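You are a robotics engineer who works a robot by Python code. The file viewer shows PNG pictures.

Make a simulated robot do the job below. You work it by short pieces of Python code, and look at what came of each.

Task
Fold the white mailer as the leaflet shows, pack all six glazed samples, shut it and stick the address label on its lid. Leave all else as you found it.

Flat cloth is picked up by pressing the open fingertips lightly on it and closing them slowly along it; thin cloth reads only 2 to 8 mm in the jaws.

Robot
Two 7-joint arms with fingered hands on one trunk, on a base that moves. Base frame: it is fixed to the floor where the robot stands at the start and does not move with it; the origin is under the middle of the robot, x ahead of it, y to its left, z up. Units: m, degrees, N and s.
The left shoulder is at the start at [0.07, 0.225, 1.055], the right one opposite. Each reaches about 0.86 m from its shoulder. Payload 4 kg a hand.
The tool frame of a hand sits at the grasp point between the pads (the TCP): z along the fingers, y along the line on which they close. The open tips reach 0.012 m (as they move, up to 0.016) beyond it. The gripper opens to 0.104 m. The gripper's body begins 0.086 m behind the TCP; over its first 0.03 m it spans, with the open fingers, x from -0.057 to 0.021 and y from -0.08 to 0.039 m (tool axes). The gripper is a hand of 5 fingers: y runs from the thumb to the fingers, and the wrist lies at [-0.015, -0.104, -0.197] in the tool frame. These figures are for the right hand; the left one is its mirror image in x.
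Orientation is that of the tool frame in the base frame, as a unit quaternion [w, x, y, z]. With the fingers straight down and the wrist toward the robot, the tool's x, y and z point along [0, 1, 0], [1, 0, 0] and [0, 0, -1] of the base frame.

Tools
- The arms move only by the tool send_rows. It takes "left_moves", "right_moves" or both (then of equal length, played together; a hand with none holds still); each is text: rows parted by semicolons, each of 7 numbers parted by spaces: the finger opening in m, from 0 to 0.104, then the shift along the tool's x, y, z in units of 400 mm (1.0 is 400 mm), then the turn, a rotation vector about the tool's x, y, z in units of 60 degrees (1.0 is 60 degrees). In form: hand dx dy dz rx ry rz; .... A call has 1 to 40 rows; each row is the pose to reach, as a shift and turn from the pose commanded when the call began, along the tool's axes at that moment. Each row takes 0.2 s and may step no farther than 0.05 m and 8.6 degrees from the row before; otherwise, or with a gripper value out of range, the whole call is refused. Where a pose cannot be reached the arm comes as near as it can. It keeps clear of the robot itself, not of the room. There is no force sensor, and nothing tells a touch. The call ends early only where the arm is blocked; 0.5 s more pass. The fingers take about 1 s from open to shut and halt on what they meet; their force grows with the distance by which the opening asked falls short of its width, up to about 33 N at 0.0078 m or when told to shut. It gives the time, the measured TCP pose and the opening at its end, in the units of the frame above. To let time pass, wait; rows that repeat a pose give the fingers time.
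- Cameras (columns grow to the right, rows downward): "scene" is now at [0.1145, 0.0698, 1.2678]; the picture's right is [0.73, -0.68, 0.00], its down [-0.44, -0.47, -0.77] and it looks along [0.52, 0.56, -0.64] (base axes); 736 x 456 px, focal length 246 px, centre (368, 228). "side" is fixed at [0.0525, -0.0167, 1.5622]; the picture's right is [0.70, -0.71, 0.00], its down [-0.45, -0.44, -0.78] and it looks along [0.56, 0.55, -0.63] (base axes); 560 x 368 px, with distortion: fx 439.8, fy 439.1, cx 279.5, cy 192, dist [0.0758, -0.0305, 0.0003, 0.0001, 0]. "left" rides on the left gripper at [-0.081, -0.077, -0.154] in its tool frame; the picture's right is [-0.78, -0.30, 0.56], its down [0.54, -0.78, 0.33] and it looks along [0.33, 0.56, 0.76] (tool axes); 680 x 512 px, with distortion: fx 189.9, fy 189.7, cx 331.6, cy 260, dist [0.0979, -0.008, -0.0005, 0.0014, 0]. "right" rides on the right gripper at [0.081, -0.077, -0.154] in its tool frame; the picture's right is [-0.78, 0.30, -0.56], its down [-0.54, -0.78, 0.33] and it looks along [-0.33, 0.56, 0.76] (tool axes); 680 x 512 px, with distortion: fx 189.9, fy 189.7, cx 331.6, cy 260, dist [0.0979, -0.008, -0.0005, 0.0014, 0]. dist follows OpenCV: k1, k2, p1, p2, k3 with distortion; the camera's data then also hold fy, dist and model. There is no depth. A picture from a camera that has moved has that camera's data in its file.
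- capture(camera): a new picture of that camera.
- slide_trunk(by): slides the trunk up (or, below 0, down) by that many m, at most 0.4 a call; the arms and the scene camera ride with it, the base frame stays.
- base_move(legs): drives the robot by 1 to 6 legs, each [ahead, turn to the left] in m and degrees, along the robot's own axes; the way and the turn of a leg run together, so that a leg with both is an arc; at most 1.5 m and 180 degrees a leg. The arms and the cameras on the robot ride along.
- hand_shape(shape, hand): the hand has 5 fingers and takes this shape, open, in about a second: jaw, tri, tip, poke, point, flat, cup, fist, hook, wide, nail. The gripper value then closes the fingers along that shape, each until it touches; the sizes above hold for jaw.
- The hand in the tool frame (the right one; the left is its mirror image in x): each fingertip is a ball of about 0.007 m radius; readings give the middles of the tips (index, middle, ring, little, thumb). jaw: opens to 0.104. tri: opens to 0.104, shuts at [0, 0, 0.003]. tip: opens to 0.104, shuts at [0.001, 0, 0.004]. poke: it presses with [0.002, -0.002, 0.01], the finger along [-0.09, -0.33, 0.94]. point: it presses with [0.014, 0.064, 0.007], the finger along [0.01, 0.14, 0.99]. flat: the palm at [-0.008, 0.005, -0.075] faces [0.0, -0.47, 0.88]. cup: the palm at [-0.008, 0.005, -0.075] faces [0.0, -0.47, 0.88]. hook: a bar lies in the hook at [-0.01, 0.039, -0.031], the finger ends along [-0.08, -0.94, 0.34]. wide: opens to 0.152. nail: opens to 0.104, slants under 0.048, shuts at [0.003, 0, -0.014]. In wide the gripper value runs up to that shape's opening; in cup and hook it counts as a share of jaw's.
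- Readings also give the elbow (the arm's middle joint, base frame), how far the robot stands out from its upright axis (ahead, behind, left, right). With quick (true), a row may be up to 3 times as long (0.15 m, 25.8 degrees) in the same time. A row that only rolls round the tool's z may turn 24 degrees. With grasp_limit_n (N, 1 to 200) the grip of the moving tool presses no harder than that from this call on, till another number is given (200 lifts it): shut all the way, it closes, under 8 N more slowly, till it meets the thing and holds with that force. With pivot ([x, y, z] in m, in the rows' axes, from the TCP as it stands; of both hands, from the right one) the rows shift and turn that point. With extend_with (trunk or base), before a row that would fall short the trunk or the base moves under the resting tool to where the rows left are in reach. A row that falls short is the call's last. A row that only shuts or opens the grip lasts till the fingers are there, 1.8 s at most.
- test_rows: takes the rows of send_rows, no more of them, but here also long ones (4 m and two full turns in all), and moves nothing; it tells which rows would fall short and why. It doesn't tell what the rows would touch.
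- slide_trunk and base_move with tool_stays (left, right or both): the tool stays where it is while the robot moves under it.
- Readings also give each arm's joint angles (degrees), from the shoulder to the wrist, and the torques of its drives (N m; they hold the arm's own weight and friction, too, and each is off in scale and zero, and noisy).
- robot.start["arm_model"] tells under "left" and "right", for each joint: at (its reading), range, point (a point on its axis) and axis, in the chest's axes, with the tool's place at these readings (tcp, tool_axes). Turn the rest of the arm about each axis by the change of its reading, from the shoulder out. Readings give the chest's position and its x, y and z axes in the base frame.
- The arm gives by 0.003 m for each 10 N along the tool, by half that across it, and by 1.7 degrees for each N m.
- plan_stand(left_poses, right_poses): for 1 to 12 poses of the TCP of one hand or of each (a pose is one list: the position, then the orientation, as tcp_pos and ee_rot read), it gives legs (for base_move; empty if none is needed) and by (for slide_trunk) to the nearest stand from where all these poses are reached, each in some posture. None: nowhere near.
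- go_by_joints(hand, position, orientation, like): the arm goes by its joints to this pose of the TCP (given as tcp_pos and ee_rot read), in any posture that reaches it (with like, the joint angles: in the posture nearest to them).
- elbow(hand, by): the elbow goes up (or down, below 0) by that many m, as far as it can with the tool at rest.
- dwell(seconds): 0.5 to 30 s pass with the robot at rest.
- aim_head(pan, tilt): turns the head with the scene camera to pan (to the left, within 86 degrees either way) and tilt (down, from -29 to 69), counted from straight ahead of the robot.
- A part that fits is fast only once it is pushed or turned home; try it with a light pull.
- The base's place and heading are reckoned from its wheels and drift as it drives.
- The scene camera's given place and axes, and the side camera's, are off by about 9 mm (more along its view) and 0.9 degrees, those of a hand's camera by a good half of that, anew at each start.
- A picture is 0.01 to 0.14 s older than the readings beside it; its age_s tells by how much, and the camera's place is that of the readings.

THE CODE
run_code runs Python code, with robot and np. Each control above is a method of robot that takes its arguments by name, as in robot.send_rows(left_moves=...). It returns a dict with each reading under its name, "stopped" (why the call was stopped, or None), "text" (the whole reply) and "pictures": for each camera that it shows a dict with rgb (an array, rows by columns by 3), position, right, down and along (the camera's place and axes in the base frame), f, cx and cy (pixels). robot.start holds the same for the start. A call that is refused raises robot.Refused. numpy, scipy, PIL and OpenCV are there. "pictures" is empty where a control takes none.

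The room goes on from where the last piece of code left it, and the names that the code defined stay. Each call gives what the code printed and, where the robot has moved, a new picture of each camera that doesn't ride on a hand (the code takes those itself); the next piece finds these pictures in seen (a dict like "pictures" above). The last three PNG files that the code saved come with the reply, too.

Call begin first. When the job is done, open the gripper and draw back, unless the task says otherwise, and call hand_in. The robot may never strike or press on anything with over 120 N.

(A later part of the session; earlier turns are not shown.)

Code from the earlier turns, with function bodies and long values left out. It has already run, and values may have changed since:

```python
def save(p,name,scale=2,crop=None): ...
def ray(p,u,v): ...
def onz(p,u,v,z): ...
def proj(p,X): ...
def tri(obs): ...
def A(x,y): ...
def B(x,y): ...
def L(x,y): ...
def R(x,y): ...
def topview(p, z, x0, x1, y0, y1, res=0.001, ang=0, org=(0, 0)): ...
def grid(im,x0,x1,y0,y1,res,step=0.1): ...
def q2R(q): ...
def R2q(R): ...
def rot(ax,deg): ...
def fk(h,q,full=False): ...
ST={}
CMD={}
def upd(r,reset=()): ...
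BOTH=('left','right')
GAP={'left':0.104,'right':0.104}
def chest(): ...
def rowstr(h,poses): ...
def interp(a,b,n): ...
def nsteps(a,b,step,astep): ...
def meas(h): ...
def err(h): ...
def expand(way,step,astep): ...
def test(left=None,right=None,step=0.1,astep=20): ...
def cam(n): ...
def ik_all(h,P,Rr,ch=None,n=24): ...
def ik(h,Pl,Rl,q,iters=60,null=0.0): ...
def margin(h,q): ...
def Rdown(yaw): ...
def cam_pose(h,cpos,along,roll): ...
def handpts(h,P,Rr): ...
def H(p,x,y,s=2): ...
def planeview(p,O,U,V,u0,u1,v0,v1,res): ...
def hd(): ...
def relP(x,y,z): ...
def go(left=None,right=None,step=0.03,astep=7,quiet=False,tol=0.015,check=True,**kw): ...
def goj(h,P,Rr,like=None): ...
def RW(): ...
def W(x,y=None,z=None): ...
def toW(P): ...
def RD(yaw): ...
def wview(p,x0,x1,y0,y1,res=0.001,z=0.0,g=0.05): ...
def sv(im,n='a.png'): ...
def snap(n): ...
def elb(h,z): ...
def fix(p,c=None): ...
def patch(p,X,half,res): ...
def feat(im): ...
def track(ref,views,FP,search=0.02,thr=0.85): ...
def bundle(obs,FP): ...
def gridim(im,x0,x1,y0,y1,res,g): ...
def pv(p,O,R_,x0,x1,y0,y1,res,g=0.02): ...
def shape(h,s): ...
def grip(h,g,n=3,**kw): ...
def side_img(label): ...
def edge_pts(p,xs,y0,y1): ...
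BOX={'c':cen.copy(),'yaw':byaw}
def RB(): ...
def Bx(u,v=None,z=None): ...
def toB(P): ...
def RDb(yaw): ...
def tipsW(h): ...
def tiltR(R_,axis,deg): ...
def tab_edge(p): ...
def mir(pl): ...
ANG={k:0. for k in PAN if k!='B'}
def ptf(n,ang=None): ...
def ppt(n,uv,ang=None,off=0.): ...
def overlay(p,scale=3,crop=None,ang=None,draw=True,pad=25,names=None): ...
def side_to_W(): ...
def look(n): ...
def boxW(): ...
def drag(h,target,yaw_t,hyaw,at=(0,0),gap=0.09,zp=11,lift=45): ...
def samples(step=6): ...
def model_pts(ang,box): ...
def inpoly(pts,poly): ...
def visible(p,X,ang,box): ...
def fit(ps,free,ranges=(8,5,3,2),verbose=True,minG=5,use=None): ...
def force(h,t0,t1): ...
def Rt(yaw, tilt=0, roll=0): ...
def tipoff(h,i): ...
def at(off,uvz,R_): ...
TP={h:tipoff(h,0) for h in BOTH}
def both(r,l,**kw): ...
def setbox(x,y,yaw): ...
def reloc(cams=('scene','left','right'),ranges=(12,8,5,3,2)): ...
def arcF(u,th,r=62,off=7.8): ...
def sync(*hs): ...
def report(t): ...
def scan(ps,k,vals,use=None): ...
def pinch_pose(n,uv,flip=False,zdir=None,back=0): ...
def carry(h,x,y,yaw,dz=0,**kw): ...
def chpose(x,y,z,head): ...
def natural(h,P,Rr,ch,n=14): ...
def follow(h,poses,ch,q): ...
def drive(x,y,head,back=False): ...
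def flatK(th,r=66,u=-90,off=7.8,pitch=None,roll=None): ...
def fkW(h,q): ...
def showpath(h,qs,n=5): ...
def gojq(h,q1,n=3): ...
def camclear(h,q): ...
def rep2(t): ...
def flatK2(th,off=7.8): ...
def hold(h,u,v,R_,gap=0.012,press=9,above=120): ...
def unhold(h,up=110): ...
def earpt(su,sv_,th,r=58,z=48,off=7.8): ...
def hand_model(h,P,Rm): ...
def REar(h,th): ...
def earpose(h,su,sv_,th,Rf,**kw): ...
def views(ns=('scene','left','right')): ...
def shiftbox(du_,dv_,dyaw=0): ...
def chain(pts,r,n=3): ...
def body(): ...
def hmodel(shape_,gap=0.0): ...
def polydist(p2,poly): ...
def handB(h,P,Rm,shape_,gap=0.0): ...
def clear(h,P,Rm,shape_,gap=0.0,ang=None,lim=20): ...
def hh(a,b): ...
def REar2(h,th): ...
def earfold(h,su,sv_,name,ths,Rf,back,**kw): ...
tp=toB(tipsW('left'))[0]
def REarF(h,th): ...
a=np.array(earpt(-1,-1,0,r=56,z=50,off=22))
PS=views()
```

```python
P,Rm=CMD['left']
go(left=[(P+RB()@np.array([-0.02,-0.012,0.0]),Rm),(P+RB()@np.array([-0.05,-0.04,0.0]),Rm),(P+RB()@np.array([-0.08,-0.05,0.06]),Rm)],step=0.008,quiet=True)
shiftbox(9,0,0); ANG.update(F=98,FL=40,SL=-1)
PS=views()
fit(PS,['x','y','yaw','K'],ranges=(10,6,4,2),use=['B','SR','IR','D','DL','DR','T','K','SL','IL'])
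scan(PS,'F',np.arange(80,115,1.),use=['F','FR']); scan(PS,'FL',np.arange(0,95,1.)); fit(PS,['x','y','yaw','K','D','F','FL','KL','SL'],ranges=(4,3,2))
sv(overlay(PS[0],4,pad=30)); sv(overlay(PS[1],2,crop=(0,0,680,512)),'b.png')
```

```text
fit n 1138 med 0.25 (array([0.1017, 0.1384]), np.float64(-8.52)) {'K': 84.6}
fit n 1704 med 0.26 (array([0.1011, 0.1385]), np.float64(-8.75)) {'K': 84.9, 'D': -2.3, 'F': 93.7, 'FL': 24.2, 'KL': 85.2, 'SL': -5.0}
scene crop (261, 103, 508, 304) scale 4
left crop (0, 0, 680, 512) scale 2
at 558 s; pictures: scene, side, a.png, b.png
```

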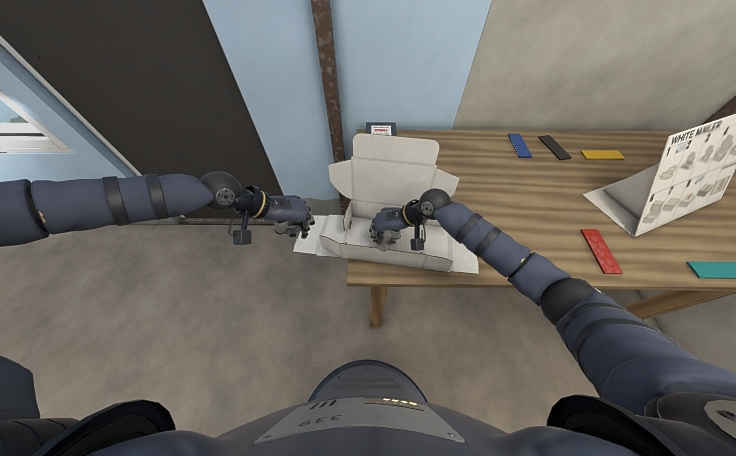

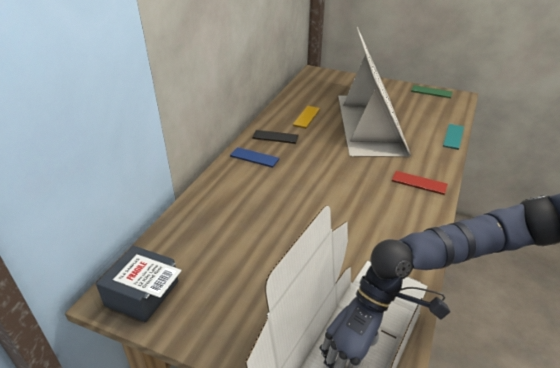

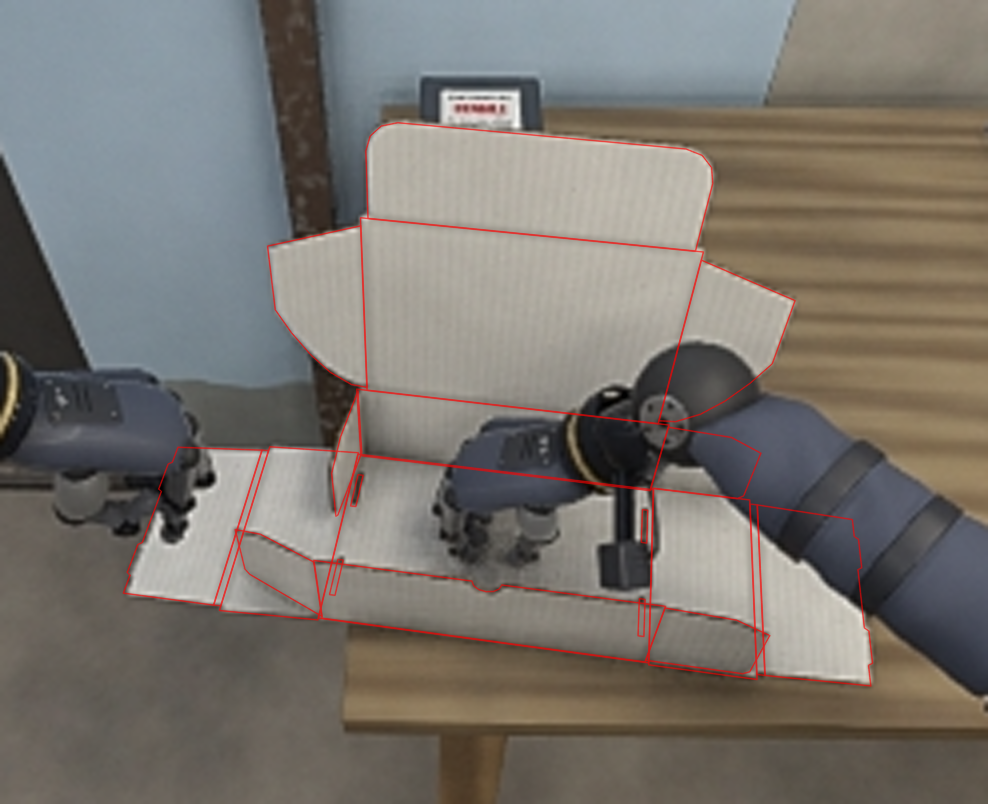

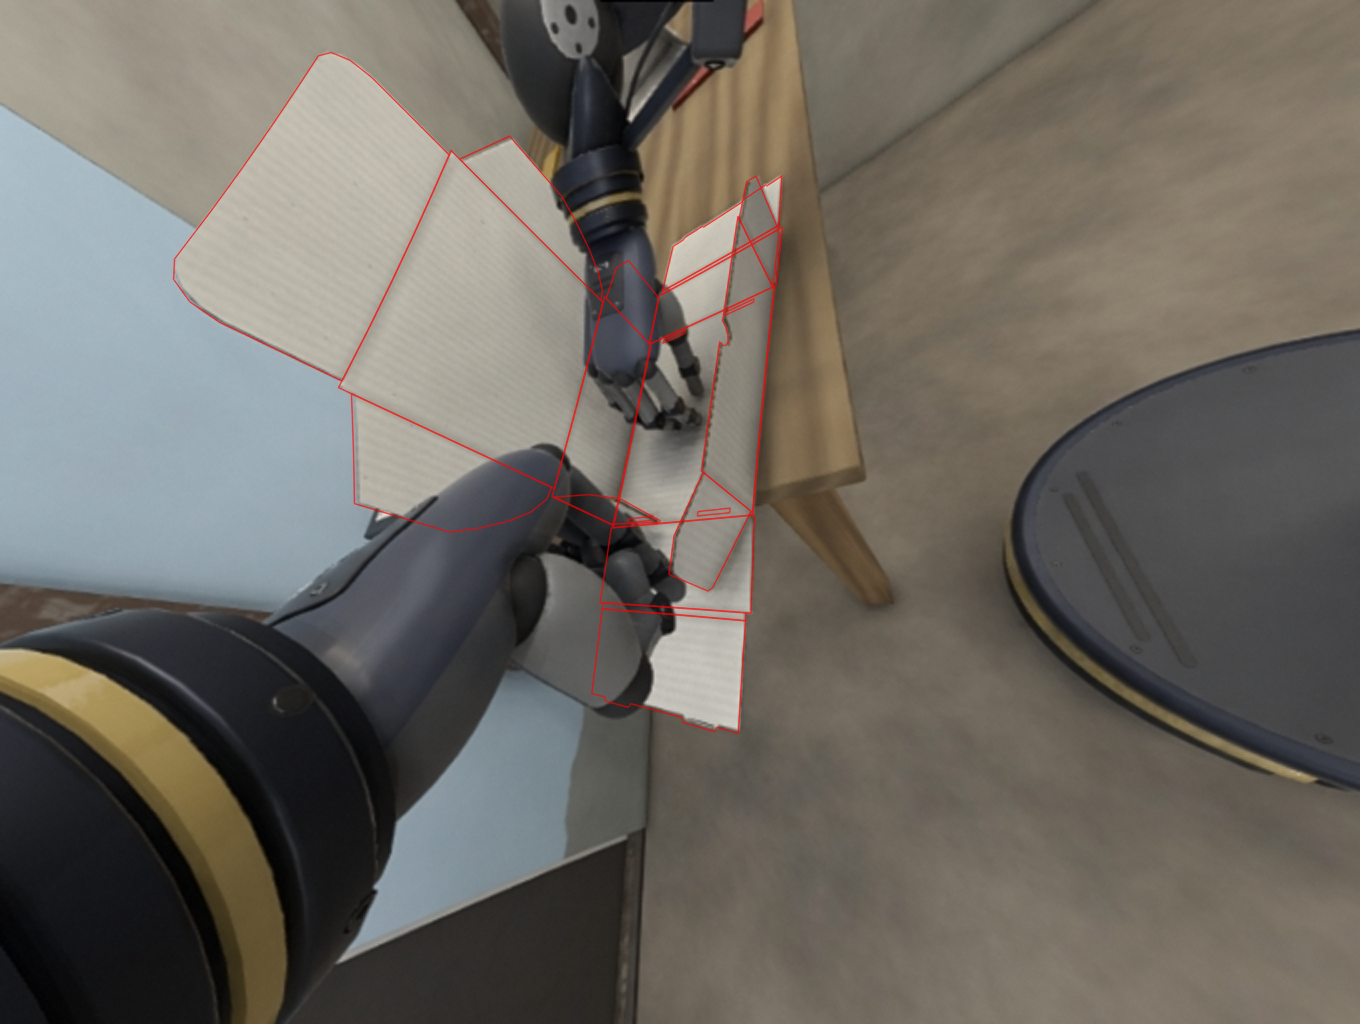

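```python
unhold('right',25); hold('right',30,0,Rt(165,0,-2),press=13,above=35)
def REarF(h,th):
    yaw=float(np.interp(th,[0,90,130],[70,12,0])); tilt=float(np.interp(th,[0,90,130],[45,42,35])); roll=float(np.interp(th,[0,50,130],[0,5,14]))
    return Rt(yaw,tilt,roll) if h=='left' else Rt(180-yaw,tilt,-roll)
def zlow(th): return float(np.interp(th,[20,60,90,130],[20,25,28,28]))
def earlow(h,su,sv_,th,Rf,off=7.8,r=57): return earpose(h,su,sv_,th,Rf,z=zlow(th),r=r,off=off)
for th in (15,24,45,70,90,110,128): print(th,clear('left',*earlow('left',-1,-1,th,REarF),'poke',ang={'FL':th,'F':90,'SL':0}), hh((*earlow('left',-1,-1,th,REarF),'poke'),(*meas('right'),'jaw',0.012)))
a=earlow('left',-1,-1,20,REarF,off=25)
test(left=[(a[0]+[0,0,0.07],a[1]),a]+[earlow('left',-1,-1,t,REarF) for t in range(20,131,10)])
```

```text
hold right [ 3.8  0.1 23.4] [ 8.8 10.  13.4 27.4 10.5] [35.1, 30.3, -51.4, 88.4, 59.9, -56.9, -29.4]
15 {'index-FL': -2, 'index-SL': 10, 'index-PL': 19, 'rest-FL': 7} (169, 'index', 'index')
24 {'index-FL': -2, 'index-SL': 11, 'rest-FL': 8} (164, 'index', 'index')
45 {'index-FL': -2, 'index-SL': 14, 'rest-FL': 10, 'thumb-SL': 19} (149, 'index', 'index')
70 {'index-FL': -1, 'index-SL': 17, 'rest-FL': 11} (127, 'index', 'index')
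90 {'index-B': 19, 'index-FL': -1, 'index-KL': 16, 'index-SL': 19, 'rest-FL': 11} (107, 'index', 'index')
110 {'index-B': 19, 'index-FL': -1, 'rest-FL': 9, 'rest-KL': 7, 'thumb-FL': 19} (86, 'rest', 'body')
128 {'index-B': 19, 'index-FL': -3, 'rest-FL': 6, 'rest-KL': 5, 'thumb-FL': 11} (67, 'rest', 'body')
every row is in reach
left fingertips at the last pose, as now bent (base frame): [[0.358, 0.118, 0.81], [0.326, 0.11, 0.85], [0.314, 0.121, 0.857], [0.305, 0.129, 0.865], [0.335, 0.099, 0.842]]
at 563 s; pictures: scene, side
```

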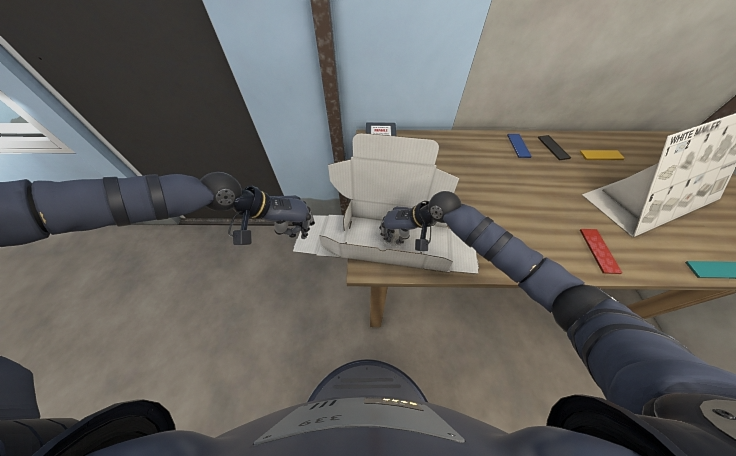

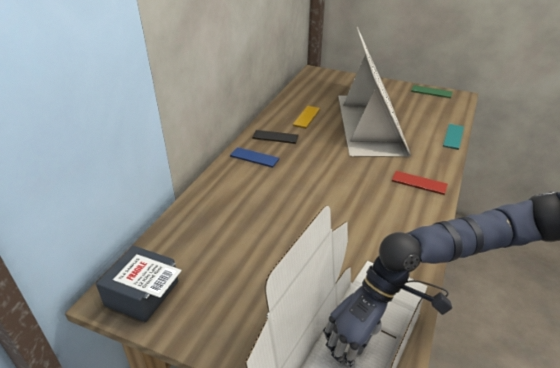

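```python
PS=views(); fit(PS,['x','y','yaw','F','FL'],ranges=(5,3,2))
a=earlow('left',-1,-1,20,REarF,off=25)
go(left=[(a[0]+[0,0,0.07],a[1]),a],step=0.02)
def earsteps(h,su,sv_,name,groups,Rf,pose=None):
    wall='K' if sv_>0 else 'F'; pose=pose or earlow
    for ths in groups:
        go(**{h:[pose(h,su,sv_,t,Rf) for t in ths]},step=0.005,astep=4,quiet=True)
        c0=BOX['c'].copy(); ANG[name]=ths[-1]; PS=views()
        scan(PS,wall,np.arange(78,112,1.),use=[wall,wall+('R' if su<0 else 'L')]+(['D','T'] if wall=='K' else [])); scan(PS,name,np.arange(ths[-1]-25,ths[-1]+12,1.)); print(ths[-1],end=' '); fit(PS,['x','y','yaw',wall,name],ranges=(6,4,2))
        sv(overlay(PS[0],4,pad=30)); sv(overlay(PS[2 if h=='left' else 1],2,crop=(0,0,680,512)),'b.png')
        if ANG[wall]>102 or np.linalg.norm(BOX['c']-c0)>0.004: print('check'); return False
    return True
earsteps('left',-1,-1,'FL',[(22,30,38,46),(54,62),(70,78),(86,94),(102,110)],REarF)
```

```text
fit n 1803 med 0.28 (array([0.101 , 0.1394]), np.float64(-8.72)) {'F': 93.4, 'FL': 24.4}
left err mm [-1.4  0.9 -0.4] deg [ 0.  -0.  -0.3] gap 0.0 q [1.4, 44.4, -40.5, 98.1, 13.6, 11.5, 19.4]
46 fit n 1580 med 0.25 (array([0.1018, 0.1396]), np.float64(-8.57)) {'F': 93.8, 'FL': 45.6}
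scene crop (261, 103, 508, 303) scale 4
right crop (0, 0, 680, 512) scale 2
62 fit n 1444 med 0.24 (array([0.1015, 0.1393]), np.float64(-8.73)) {'F': 92.8, 'FL': 62.9}
scene crop (261, 103, 508, 303) scale 4
right crop (0, 0, 680, 512) scale 2
78 fit n 1399 med 0.26 (array([0.1017, 0.1392]), np.float64(-8.76)) {'F': 91.1, 'FL': 76.4}
scene crop (261, 103, 508, 303) scale 4
right crop (0, 0, 680, 512) scale 2
94 fit n 1409 med 0.28 (array([0.1013, 0.1386]), np.float64(-8.8)) {'F': 89.8, 'FL': 102.4}
scene crop (261, 103, 508, 304) scale 4
right crop (0, 0, 680, 512) scale 2
110 fit n 1324 med 0.3 (array([0.1011, 0.1386]), np.float64(-8.85)) {'F': 89.8, 'FL': 111.8}
scene crop (261, 103, 508, 304) scale 4
right crop (0, 0, 680, 512) scale 2
at 575 s; pictures: scene, side, a.png, b.png
```

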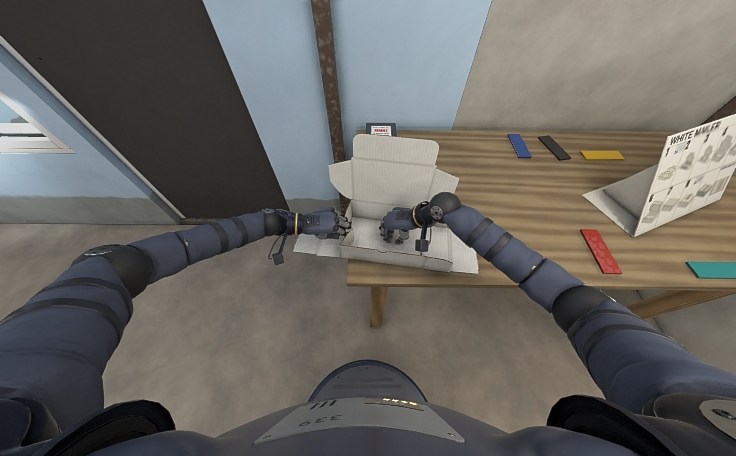

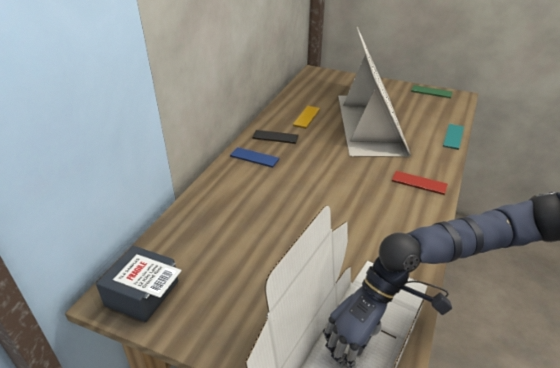

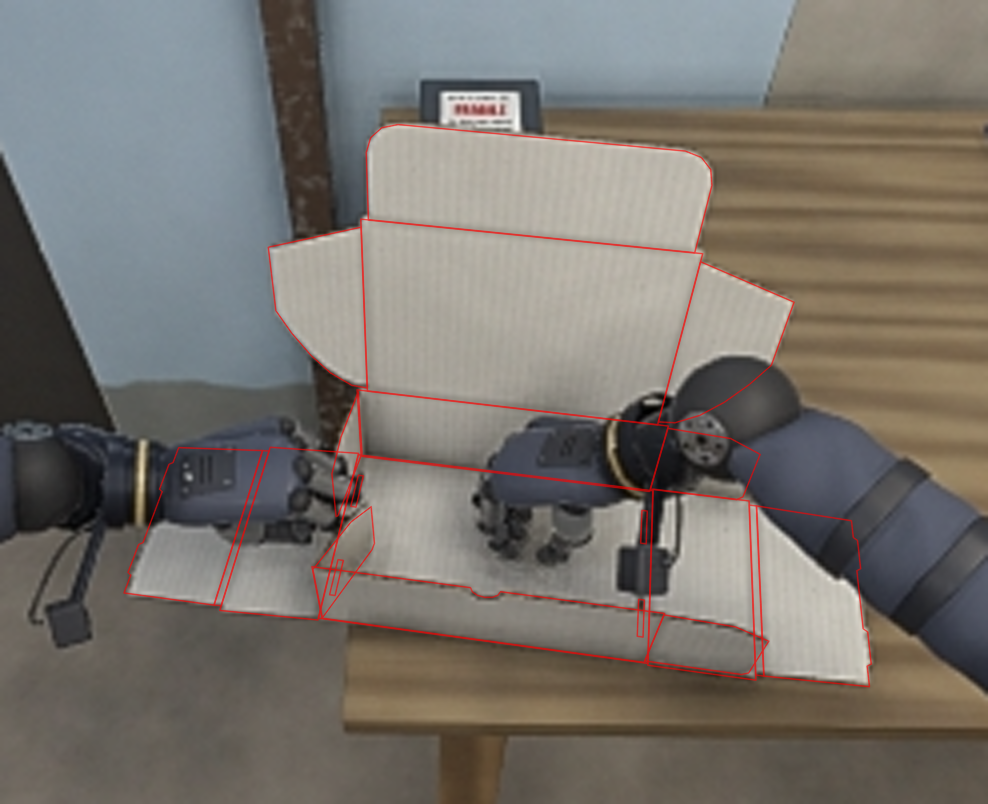

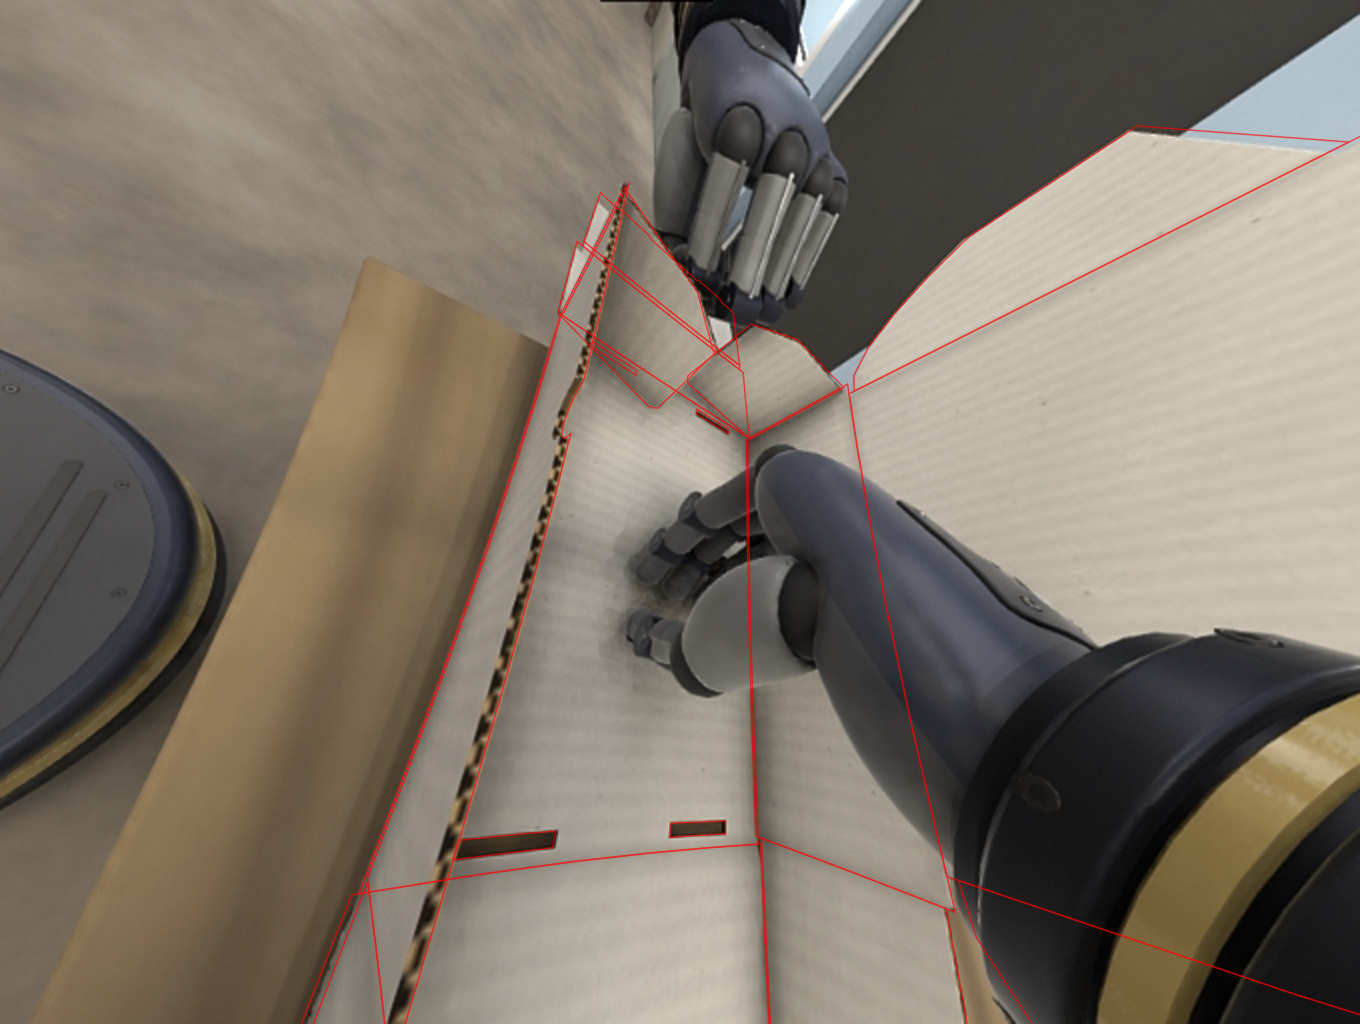

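```python
earsteps('left',-1,-1,'FL',[(117,124)],REarF)
go(left=[earlow('left',-1,-1,t,REarF) for t in (112,100,88,76,66)],step=0.007,astep=5,quiet=True)
P,Rm=CMD['left']; go(left=[(P+RB()@np.array([-0.025,-0.01,0.015]),Rm),(P+RB()@np.array([-0.06,-0.02,0.09]),Rm)],step=0.015,quiet=True)
PS=views(); print(scan(PS,'FL',np.arange(60,115,1.))); fit(PS,['x','y','yaw','K','D','F','FL','KL','SL'],ranges=(4,3,2))
sv(overlay(PS[0],4,pad=30)); sv(overlay(PS[1],2,crop=(0,0,680,512)),'b.png')
```

```text
124 fit n 1468 med 0.25 (array([0.101 , 0.1403]), np.float64(-8.91)) {'F': 88.6, 'FL': 124.0}
scene crop (261, 103, 507, 303) scale 4
right crop (0, 0, 680, 512) scale 2
75.0
fit n 1778 med 0.25 (array([0.1015, 0.1402]), np.float64(-8.87)) {'K': 85.0, 'D': -2.1, 'F': 88.6, 'FL': 75.6, 'KL': 85.0, 'SL': -6.6}
scene crop (262, 103, 508, 303) scale 4
left crop (0, 0, 680, 512) scale 2
at 581 s; pictures: scene, side, a.png, b.png
```

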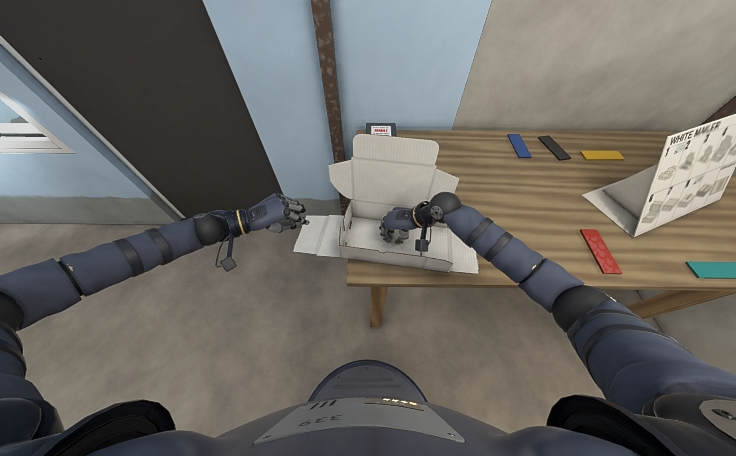

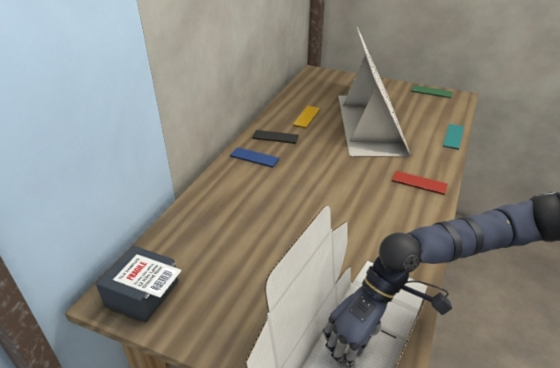

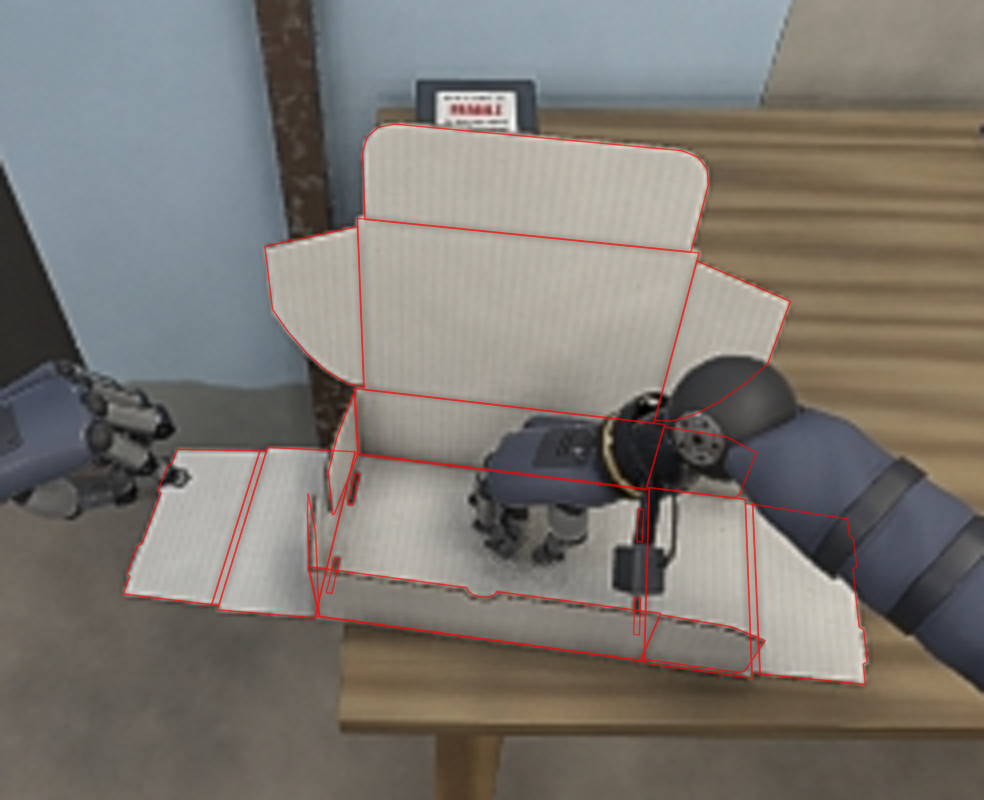

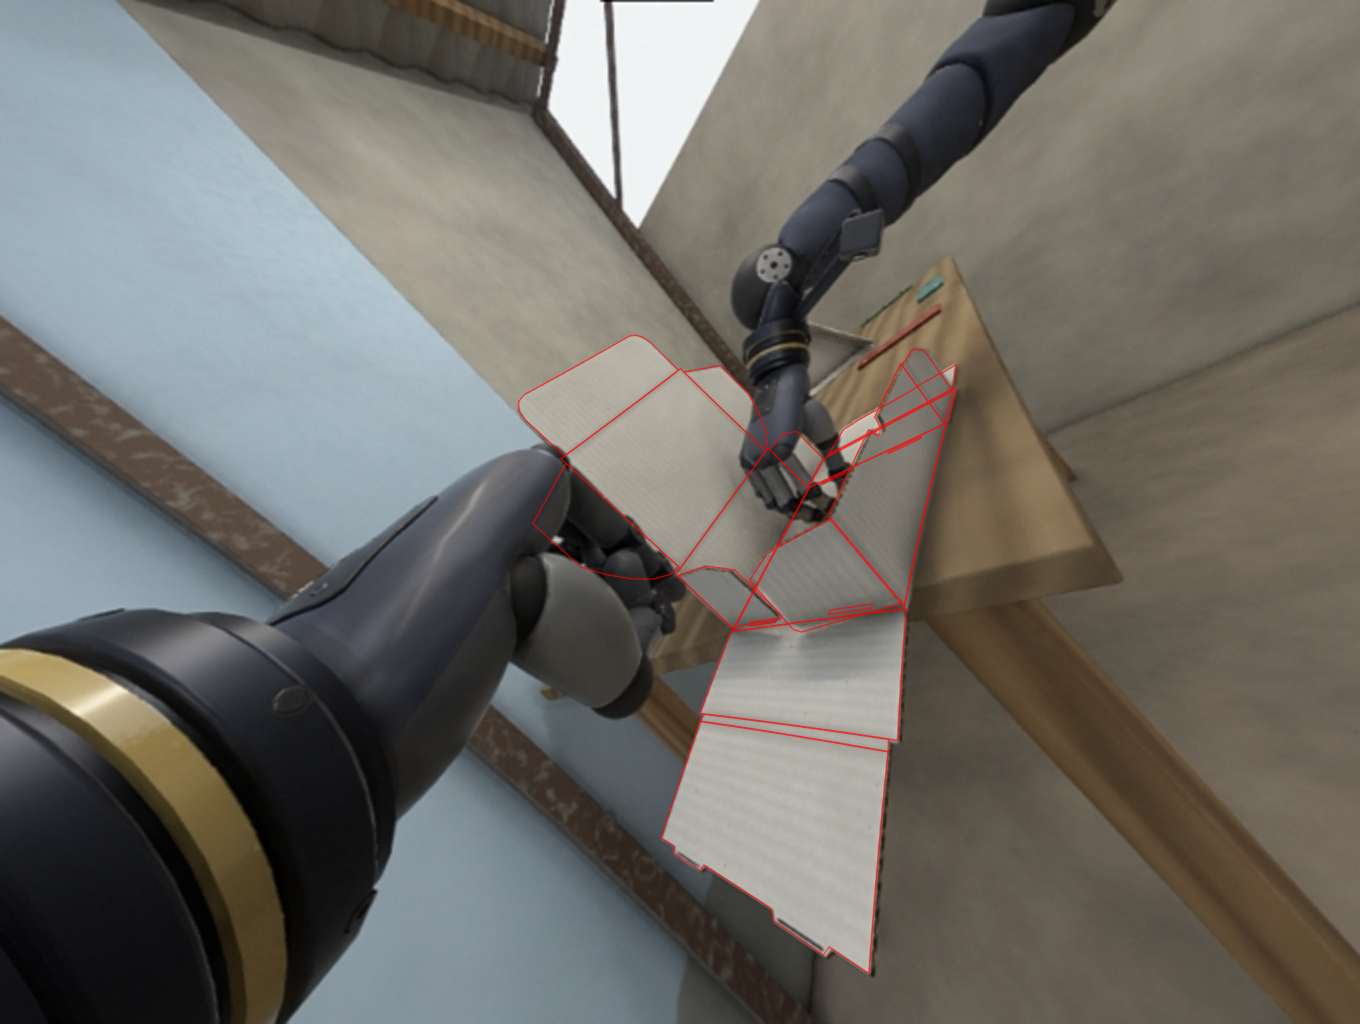

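```python
a=earlow('left',-1,-1,72,REarF,off=20)
go(left=[(a[0]+RB()@np.array([-0.02,0,0.03]),a[1]),a],step=0.015,quiet=True)
for th in (132,): print(th,clear('left',*earlow('left',-1,-1,th,REarF),'poke',ang={'FL':th}))
earsteps('left',-1,-1,'FL',[(80,90,100,110,120,127,132)],REarF)
go(left=[earlow('left',-1,-1,t,REarF) for t in (120,108,96,84,72)],step=0.007,astep=5,quiet=True)
P,Rm=CMD['left']; go(left=[(P+RB()@np.array([-0.025,-0.01,0.015]),Rm),(P+RB()@np.array([-0.06,-0.02,0.10]),Rm)],step=0.015,quiet=True)
PS=views(); print(scan(PS,'FL',np.arange(60,115,1.))); fit(PS,['x','y','yaw','K','D','F','FL','KL','SL'],ranges=(4,3,2))
sv(overlay(PS[0],4,pad=30))
def RK(h,th):
    yaw=float(np.interp(th,[0,40,70,130],[-12,-5,10,15])); tilt=float(np.interp(th,[0,60,90,130],[52,48,40,35])); roll=float(np.interp(th,[0,40,70,130],[8,20,28,33]))
    return Rt(yaw,tilt,roll) if h=='left' else Rt(180-yaw,tilt,-roll)
def earlowK(h,su,sv_,th,Rf,off=7.8,r=60): return earpose(h,su,sv_,th,Rf,z=float(np.interp(th,[0,30,60,90,130],[28,28,31,33,33])),r=r,off=off)
for th in (-5,0,15,30,45,70,90,110,128): print(th,clear('right',*earlowK('right',1,1,th,RK),'poke',ang={'KR':max(th,0),'K':90,'D':0}))
```

```text
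132 {'index-B': 19, 'index-FL': -3, 'rest-FL': 6, 'rest-KL': 8, 'thumb-FL': 10}
132 fit n 1446 med 0.27 (array([0.1008, 0.1389]), np.float64(-9.12)) {'F': 84.2, 'FL': 129.9}
scene crop (261, 103, 508, 304) scale 4
right crop (0, 0, 680, 512) scale 2
88.0
fit n 1751 med 0.32 (array([0.1007, 0.1384]), np.float64(-9.0)) {'K': 85.6, 'D': -3.6, 'F': 84.1, 'FL': 88.0, 'KL': 83.8, 'SL': -5.5}
scene crop (261, 103, 508, 304) scale 4
-5 {'index-KR': 1, 'rest-KR': 15, 'thumb-KR': 17, 'thumb-IR': 20}
0 {'index-KR': -3, 'index-SR': 18, 'rest-KR': 10, 'thumb-KR': 16, 'thumb-IR': 17}
15 {'index-KR': -2, 'index-SR': 18, 'rest-KR': 11, 'thumb-KR': 18, 'thumb-IR': 16}
30 {'index-KR': -1, 'index-SR': 18, 'rest-KR': 11, 'thumb-KR': 19, 'thumb-IR': 16}
45 {'index-KR': -1, 'index-SR': 19, 'rest-KR': 12, 'thumb-PR': 18, 'thumb-IR': 18}
70 {'index-KR': -1, 'rest-KR': 12}
90 {'index-KR': -1, 'rest-KR': 12}
110 {'body-FR': 7, 'index-KR': -1, 'rest-KR': 13, 'thumb-FR': 14}
128 {'body-FR': 0, 'index-KR': -1, 'rest-KR': 13, 'thumb-FR': 17}
at 594 s; pictures: scene, side, b.png, a.png
```

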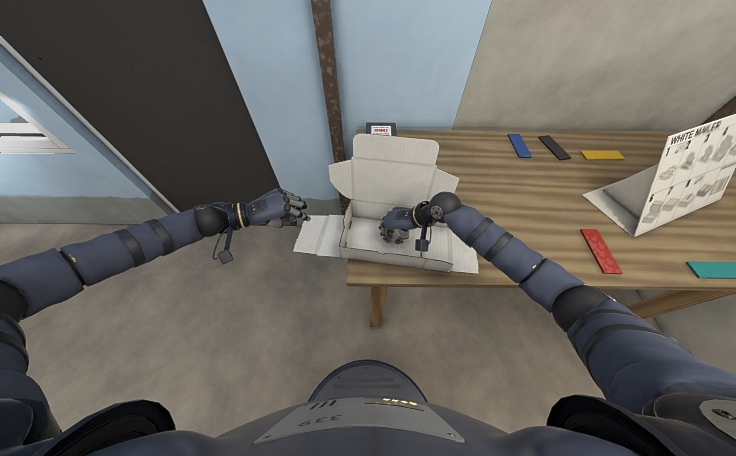

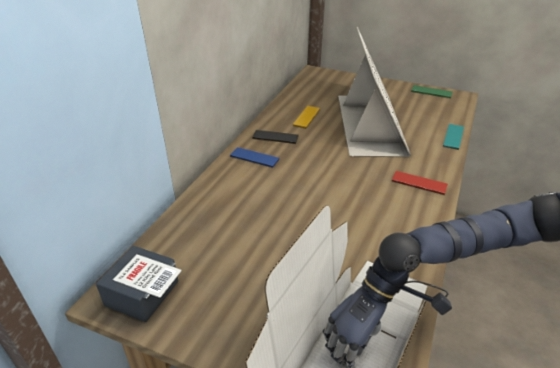

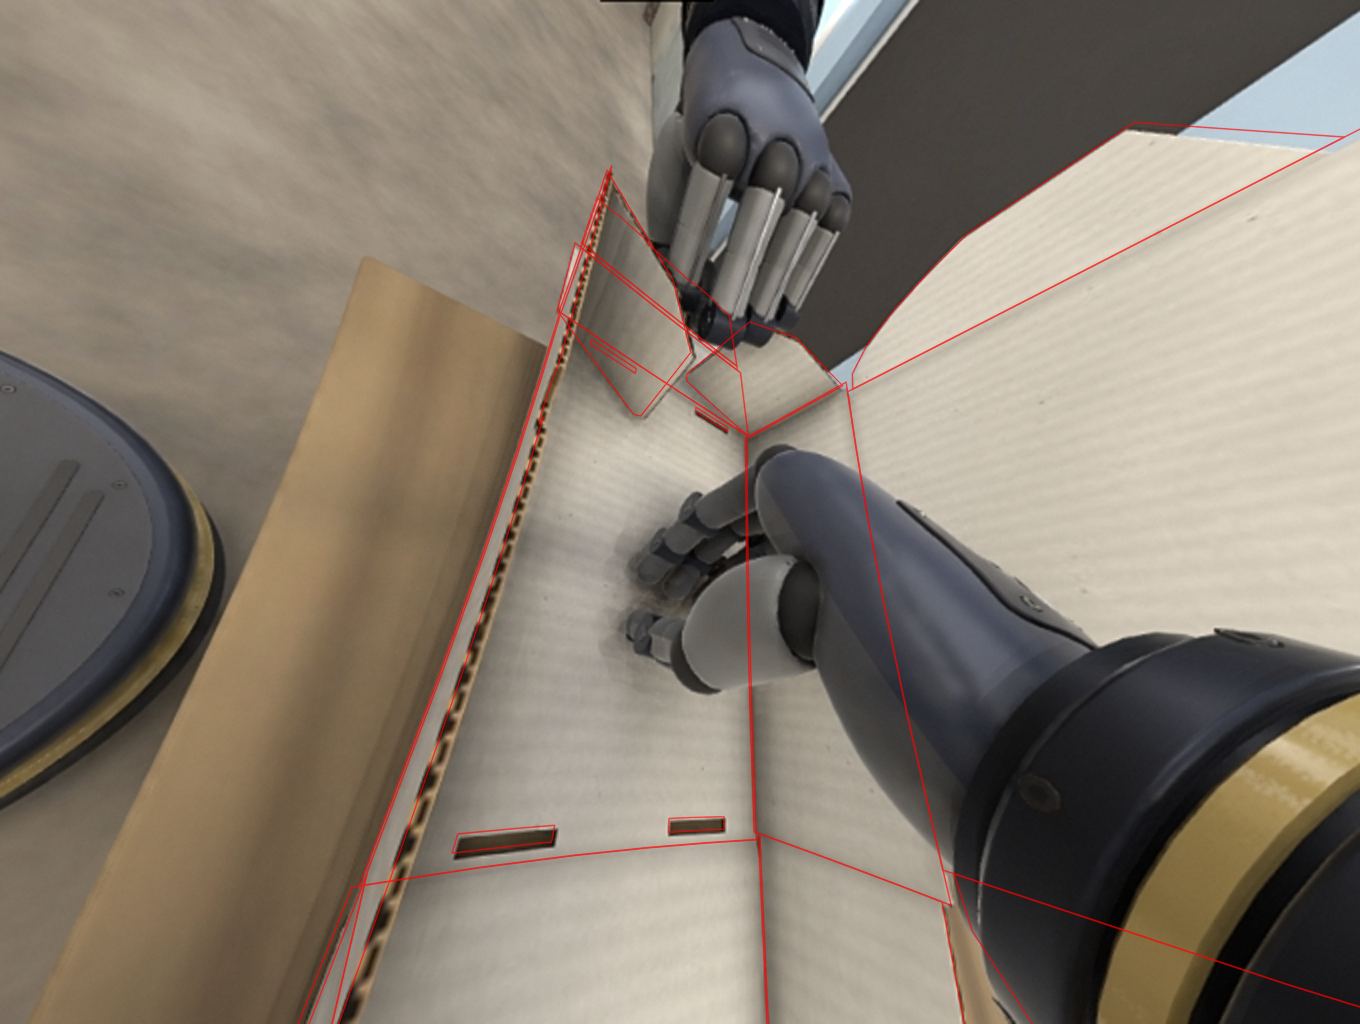

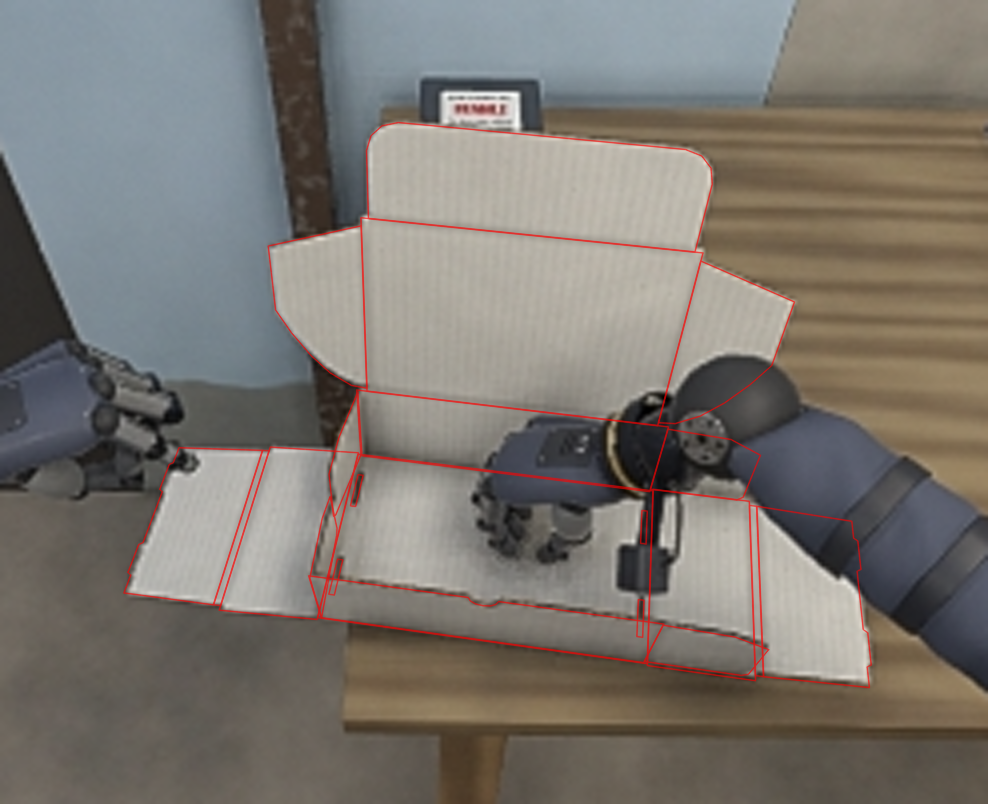

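```python
def minz(h,P,Rm,shape_,gap=0.0): return {k:int((X[:,2]-r).min()) for k,(X,r) in handB(h,P,Rm,shape_,gap).items()}
def RK(h,th):
    yaw=float(np.interp(th,[0,40,70,130],[-12,-5,10,15])); tilt=float(np.interp(th,[0,60,90,130],[46,40,32,24])); roll=float(np.interp(th,[0,40,70,130],[10,20,26,30]))
    return Rt(yaw,tilt,roll) if h=='left' else Rt(180-yaw,tilt,-roll)
def earlowK(h,su,sv_,th,Rf,off=7.8,r=60): return earpose(h,su,sv_,th,Rf,z=float(np.interp(th,[0,30,60,90,130],[33,33,36,38,38])),r=r,off=off)
for th in (-5,0,15,30,45,70,90,110,128): print(th,clear('right',*earlowK('right',1,1,th,RK),'poke',ang={'KR':max(th,0),'K':92,'D':0}),minz('right',*earlowK('right',1,1,th,RK),'poke')['body'])
unhold('right',120); go(right=[(Bx(230,-30,160),Rt(165,10,0))],quiet=True)
shape('right','nail'); grip('right',0.046,2); shape('right','poke'); upd(robot.dwell(seconds=1.0)); GAP['right']=0.0; TP['right']=tipoff('right',0); print(ST['right_fingertips'])
go(left=[(Bx(-200,-30,150),Rt(15,0,2))],quiet=True); shape('left','jaw'); grip('left',0.012,2)
PS=views(); fit(PS,['x','y','yaw','K','D','F'],ranges=(4,3,2))
hold('left',-20,0,Rt(15,0,2),press=13)
a=earlowK('right',1,1,0,RK,off=22)
test(right=[(a[0]+RB()@np.array([0.06,0,0.07]),a[1]),(a[0]+RB()@np.array([0.04,0.005,0.0]),a[1]),a]+[earlowK('right',1,1,t,RK) for t in range(0,131,10)])
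```

```text
-5 {'index-KR': 1, 'rest-KR': 16, 'thumb-KR': 15} 44
0 {'index-KR': -4, 'rest-KR': 12, 'thumb-KR': 14} 44
15 {'index-KR': -3, 'rest-KR': 12, 'thumb-KR': 15} 45
30 {'index-KR': -2, 'rest-KR': 13, 'thumb-KR': 16} 43
45 {'index-KR': -1, 'rest-KR': 13, 'thumb-KR': 18} 43
70 {'index-KR': -1, 'rest-KR': 12, 'thumb-KR': 19} 45
90 {'index-KR': -1, 'rest-KR': 12} 56
110 {'index-KR': -1, 'rest-KR': 10} 61
128 {'index-KR': -2, 'rest-KR': 10} 65
[[0.0028, 0.0013, 0.0035], [-0.009, -0.0042, -0.0473], [-0.0255, -0.0063, -0.0567], [-0.0366, -0.0098, -0.0609], [0.006, -0.0038, -0.0413]]
fit n 2540 med 0.25 (array([0.1012, 0.1396]), np.float64(-8.72)) {'K': 85.0, 'D': -2.4, 'F': 85.9}
hold left [-3.4 -5.  27.8] [ 8.6 10.1 12.9 26.6 10.4] [82.0, 11.1, -124.7, 70.6, -50.5, 21.8, 127.0]
right hand would fall short: row 3, 4, 5, 6 (row 3: the arm is stretched; short by 0.009 m and 3.0 degrees; another posture of the arm reaches the last pose; with extend_with the robot looks for a place from which the rows are in reach)
right fingertips at the last pose, as now bent (base frame): [[0.514, 0.211, 0.821], [0.538, 0.195, 0.863], [0.547, 0.204, 0.877], [0.554, 0.212, 0.885], [0.532, 0.185, 0.852]]
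at 615 s; pictures: scene, side
```

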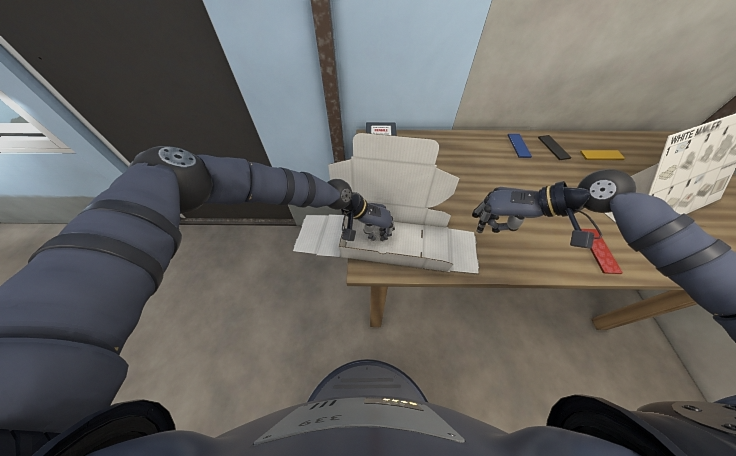

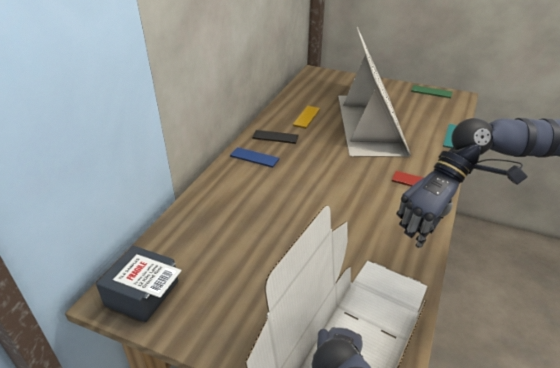

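```python
unhold('left',130); go(left=[(Bx(-200,-80,270),Rt(20,0,2))],right=[(Bx(250,-30,260),Rt(165,10,0))],quiet=True)
r=robot.slide_trunk(by=-0.11); upd(r); sync(*BOTH)
goj('left',Bx(-200,-80,170),Rt(20,0,2),like=[45,60,-45,112,90,-65,-20])
PS=views(); fit(PS,['x','y','yaw','K','D','F'],ranges=(4,3,2))
hold('left',-20,0,Rt(15,0,2),press=13)
a=earlowK('right',1,1,0,RK,off=22)
way=[(a[0]+RB()@np.array([0.06,0,0.07]),a[1]),(a[0]+RB()@np.array([0.04,0.005,0.0]),a[1]),a]
go(right=way,step=0.02); print(toW(ST['right_elbow']))
earsteps('right',1,1,'KR',[(0,8,16,24),(32,40,48),(56,64,72),(80,88,96),(104,112,120),(127,)],RK,pose=earlowK)
```

```text
left goj None err mm [ 0.6 -0.2  1.5] deg [0.2 0.1 0.1] q [61.6, 49.3, -47.9, 109.6, 93.4, -80.0, -26.9]
fit n 2461 med 0.27 (array([0.1018, 0.139 ]), np.float64(-8.76)) {'K': 85.4, 'D': -2.9, 'F': 85.8}
hold left [-2.5  0.5 19.8] [ 9.  10.7 13.6 27.7 11.1] [56.2, 17.7, -63.3, 83.3, 72.7, -65.6, -31.9]
right err mm [-1.7  0.1 -1.3] deg [ 0.4 -0.  -0.1] gap 0.0003 q [49.2, 29.3, -21.8, 31.8, 117.9, -97.8, -108.4]
[ 0.427  -0.0857  0.1655]
24 fit n 1725 med 0.26 (array([0.1005, 0.1401]), np.float64(-8.68)) {'K': 94.5, 'KR': 25.6}
scene crop (250, 65, 524, 284) scale 4
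left crop (0, 0, 680, 512) scale 2
48 fit n 1739 med 0.25 (array([0.1001, 0.1403]), np.float64(-8.77)) {'K': 94.2, 'KR': 49.9}
scene crop (250, 65, 524, 284) scale 4
left crop (0, 0, 680, 512) scale 2
72 fit n 1378 med 0.26 (array([0.1012, 0.1397]), np.float64(-8.62)) {'K': 92.1, 'KR': 73.7}
scene crop (251, 62, 524, 285) scale 4
left crop (0, 0, 680, 512) scale 2
96 fit n 1252 med 0.29 (array([0.0982, 0.1377]), np.float64(-7.51)) {'K': 88.8, 'KR': 98.2}
scene crop (249, 59, 523, 283) scale 4
left crop (0, 0, 680, 512) scale 2
120 fit n 1103 med 0.25 (array([0.0966, 0.1384]), np.float64(-7.55)) {'K': 87.7, 'KR': 115.9}
scene crop (249, 58, 522, 283) scale 4
left crop (0, 0, 680, 512) scale 2
127 fit n 1107 med 0.28 (array([0.0964, 0.1394]), np.float64(-7.59)) {'K': 87.4, 'KR': 122.8}
scene crop (249, 57, 522, 283) scale 4
left crop (0, 0, 680, 512) scale 2
at 647 s; pictures: scene, side, a.png, b.png
```

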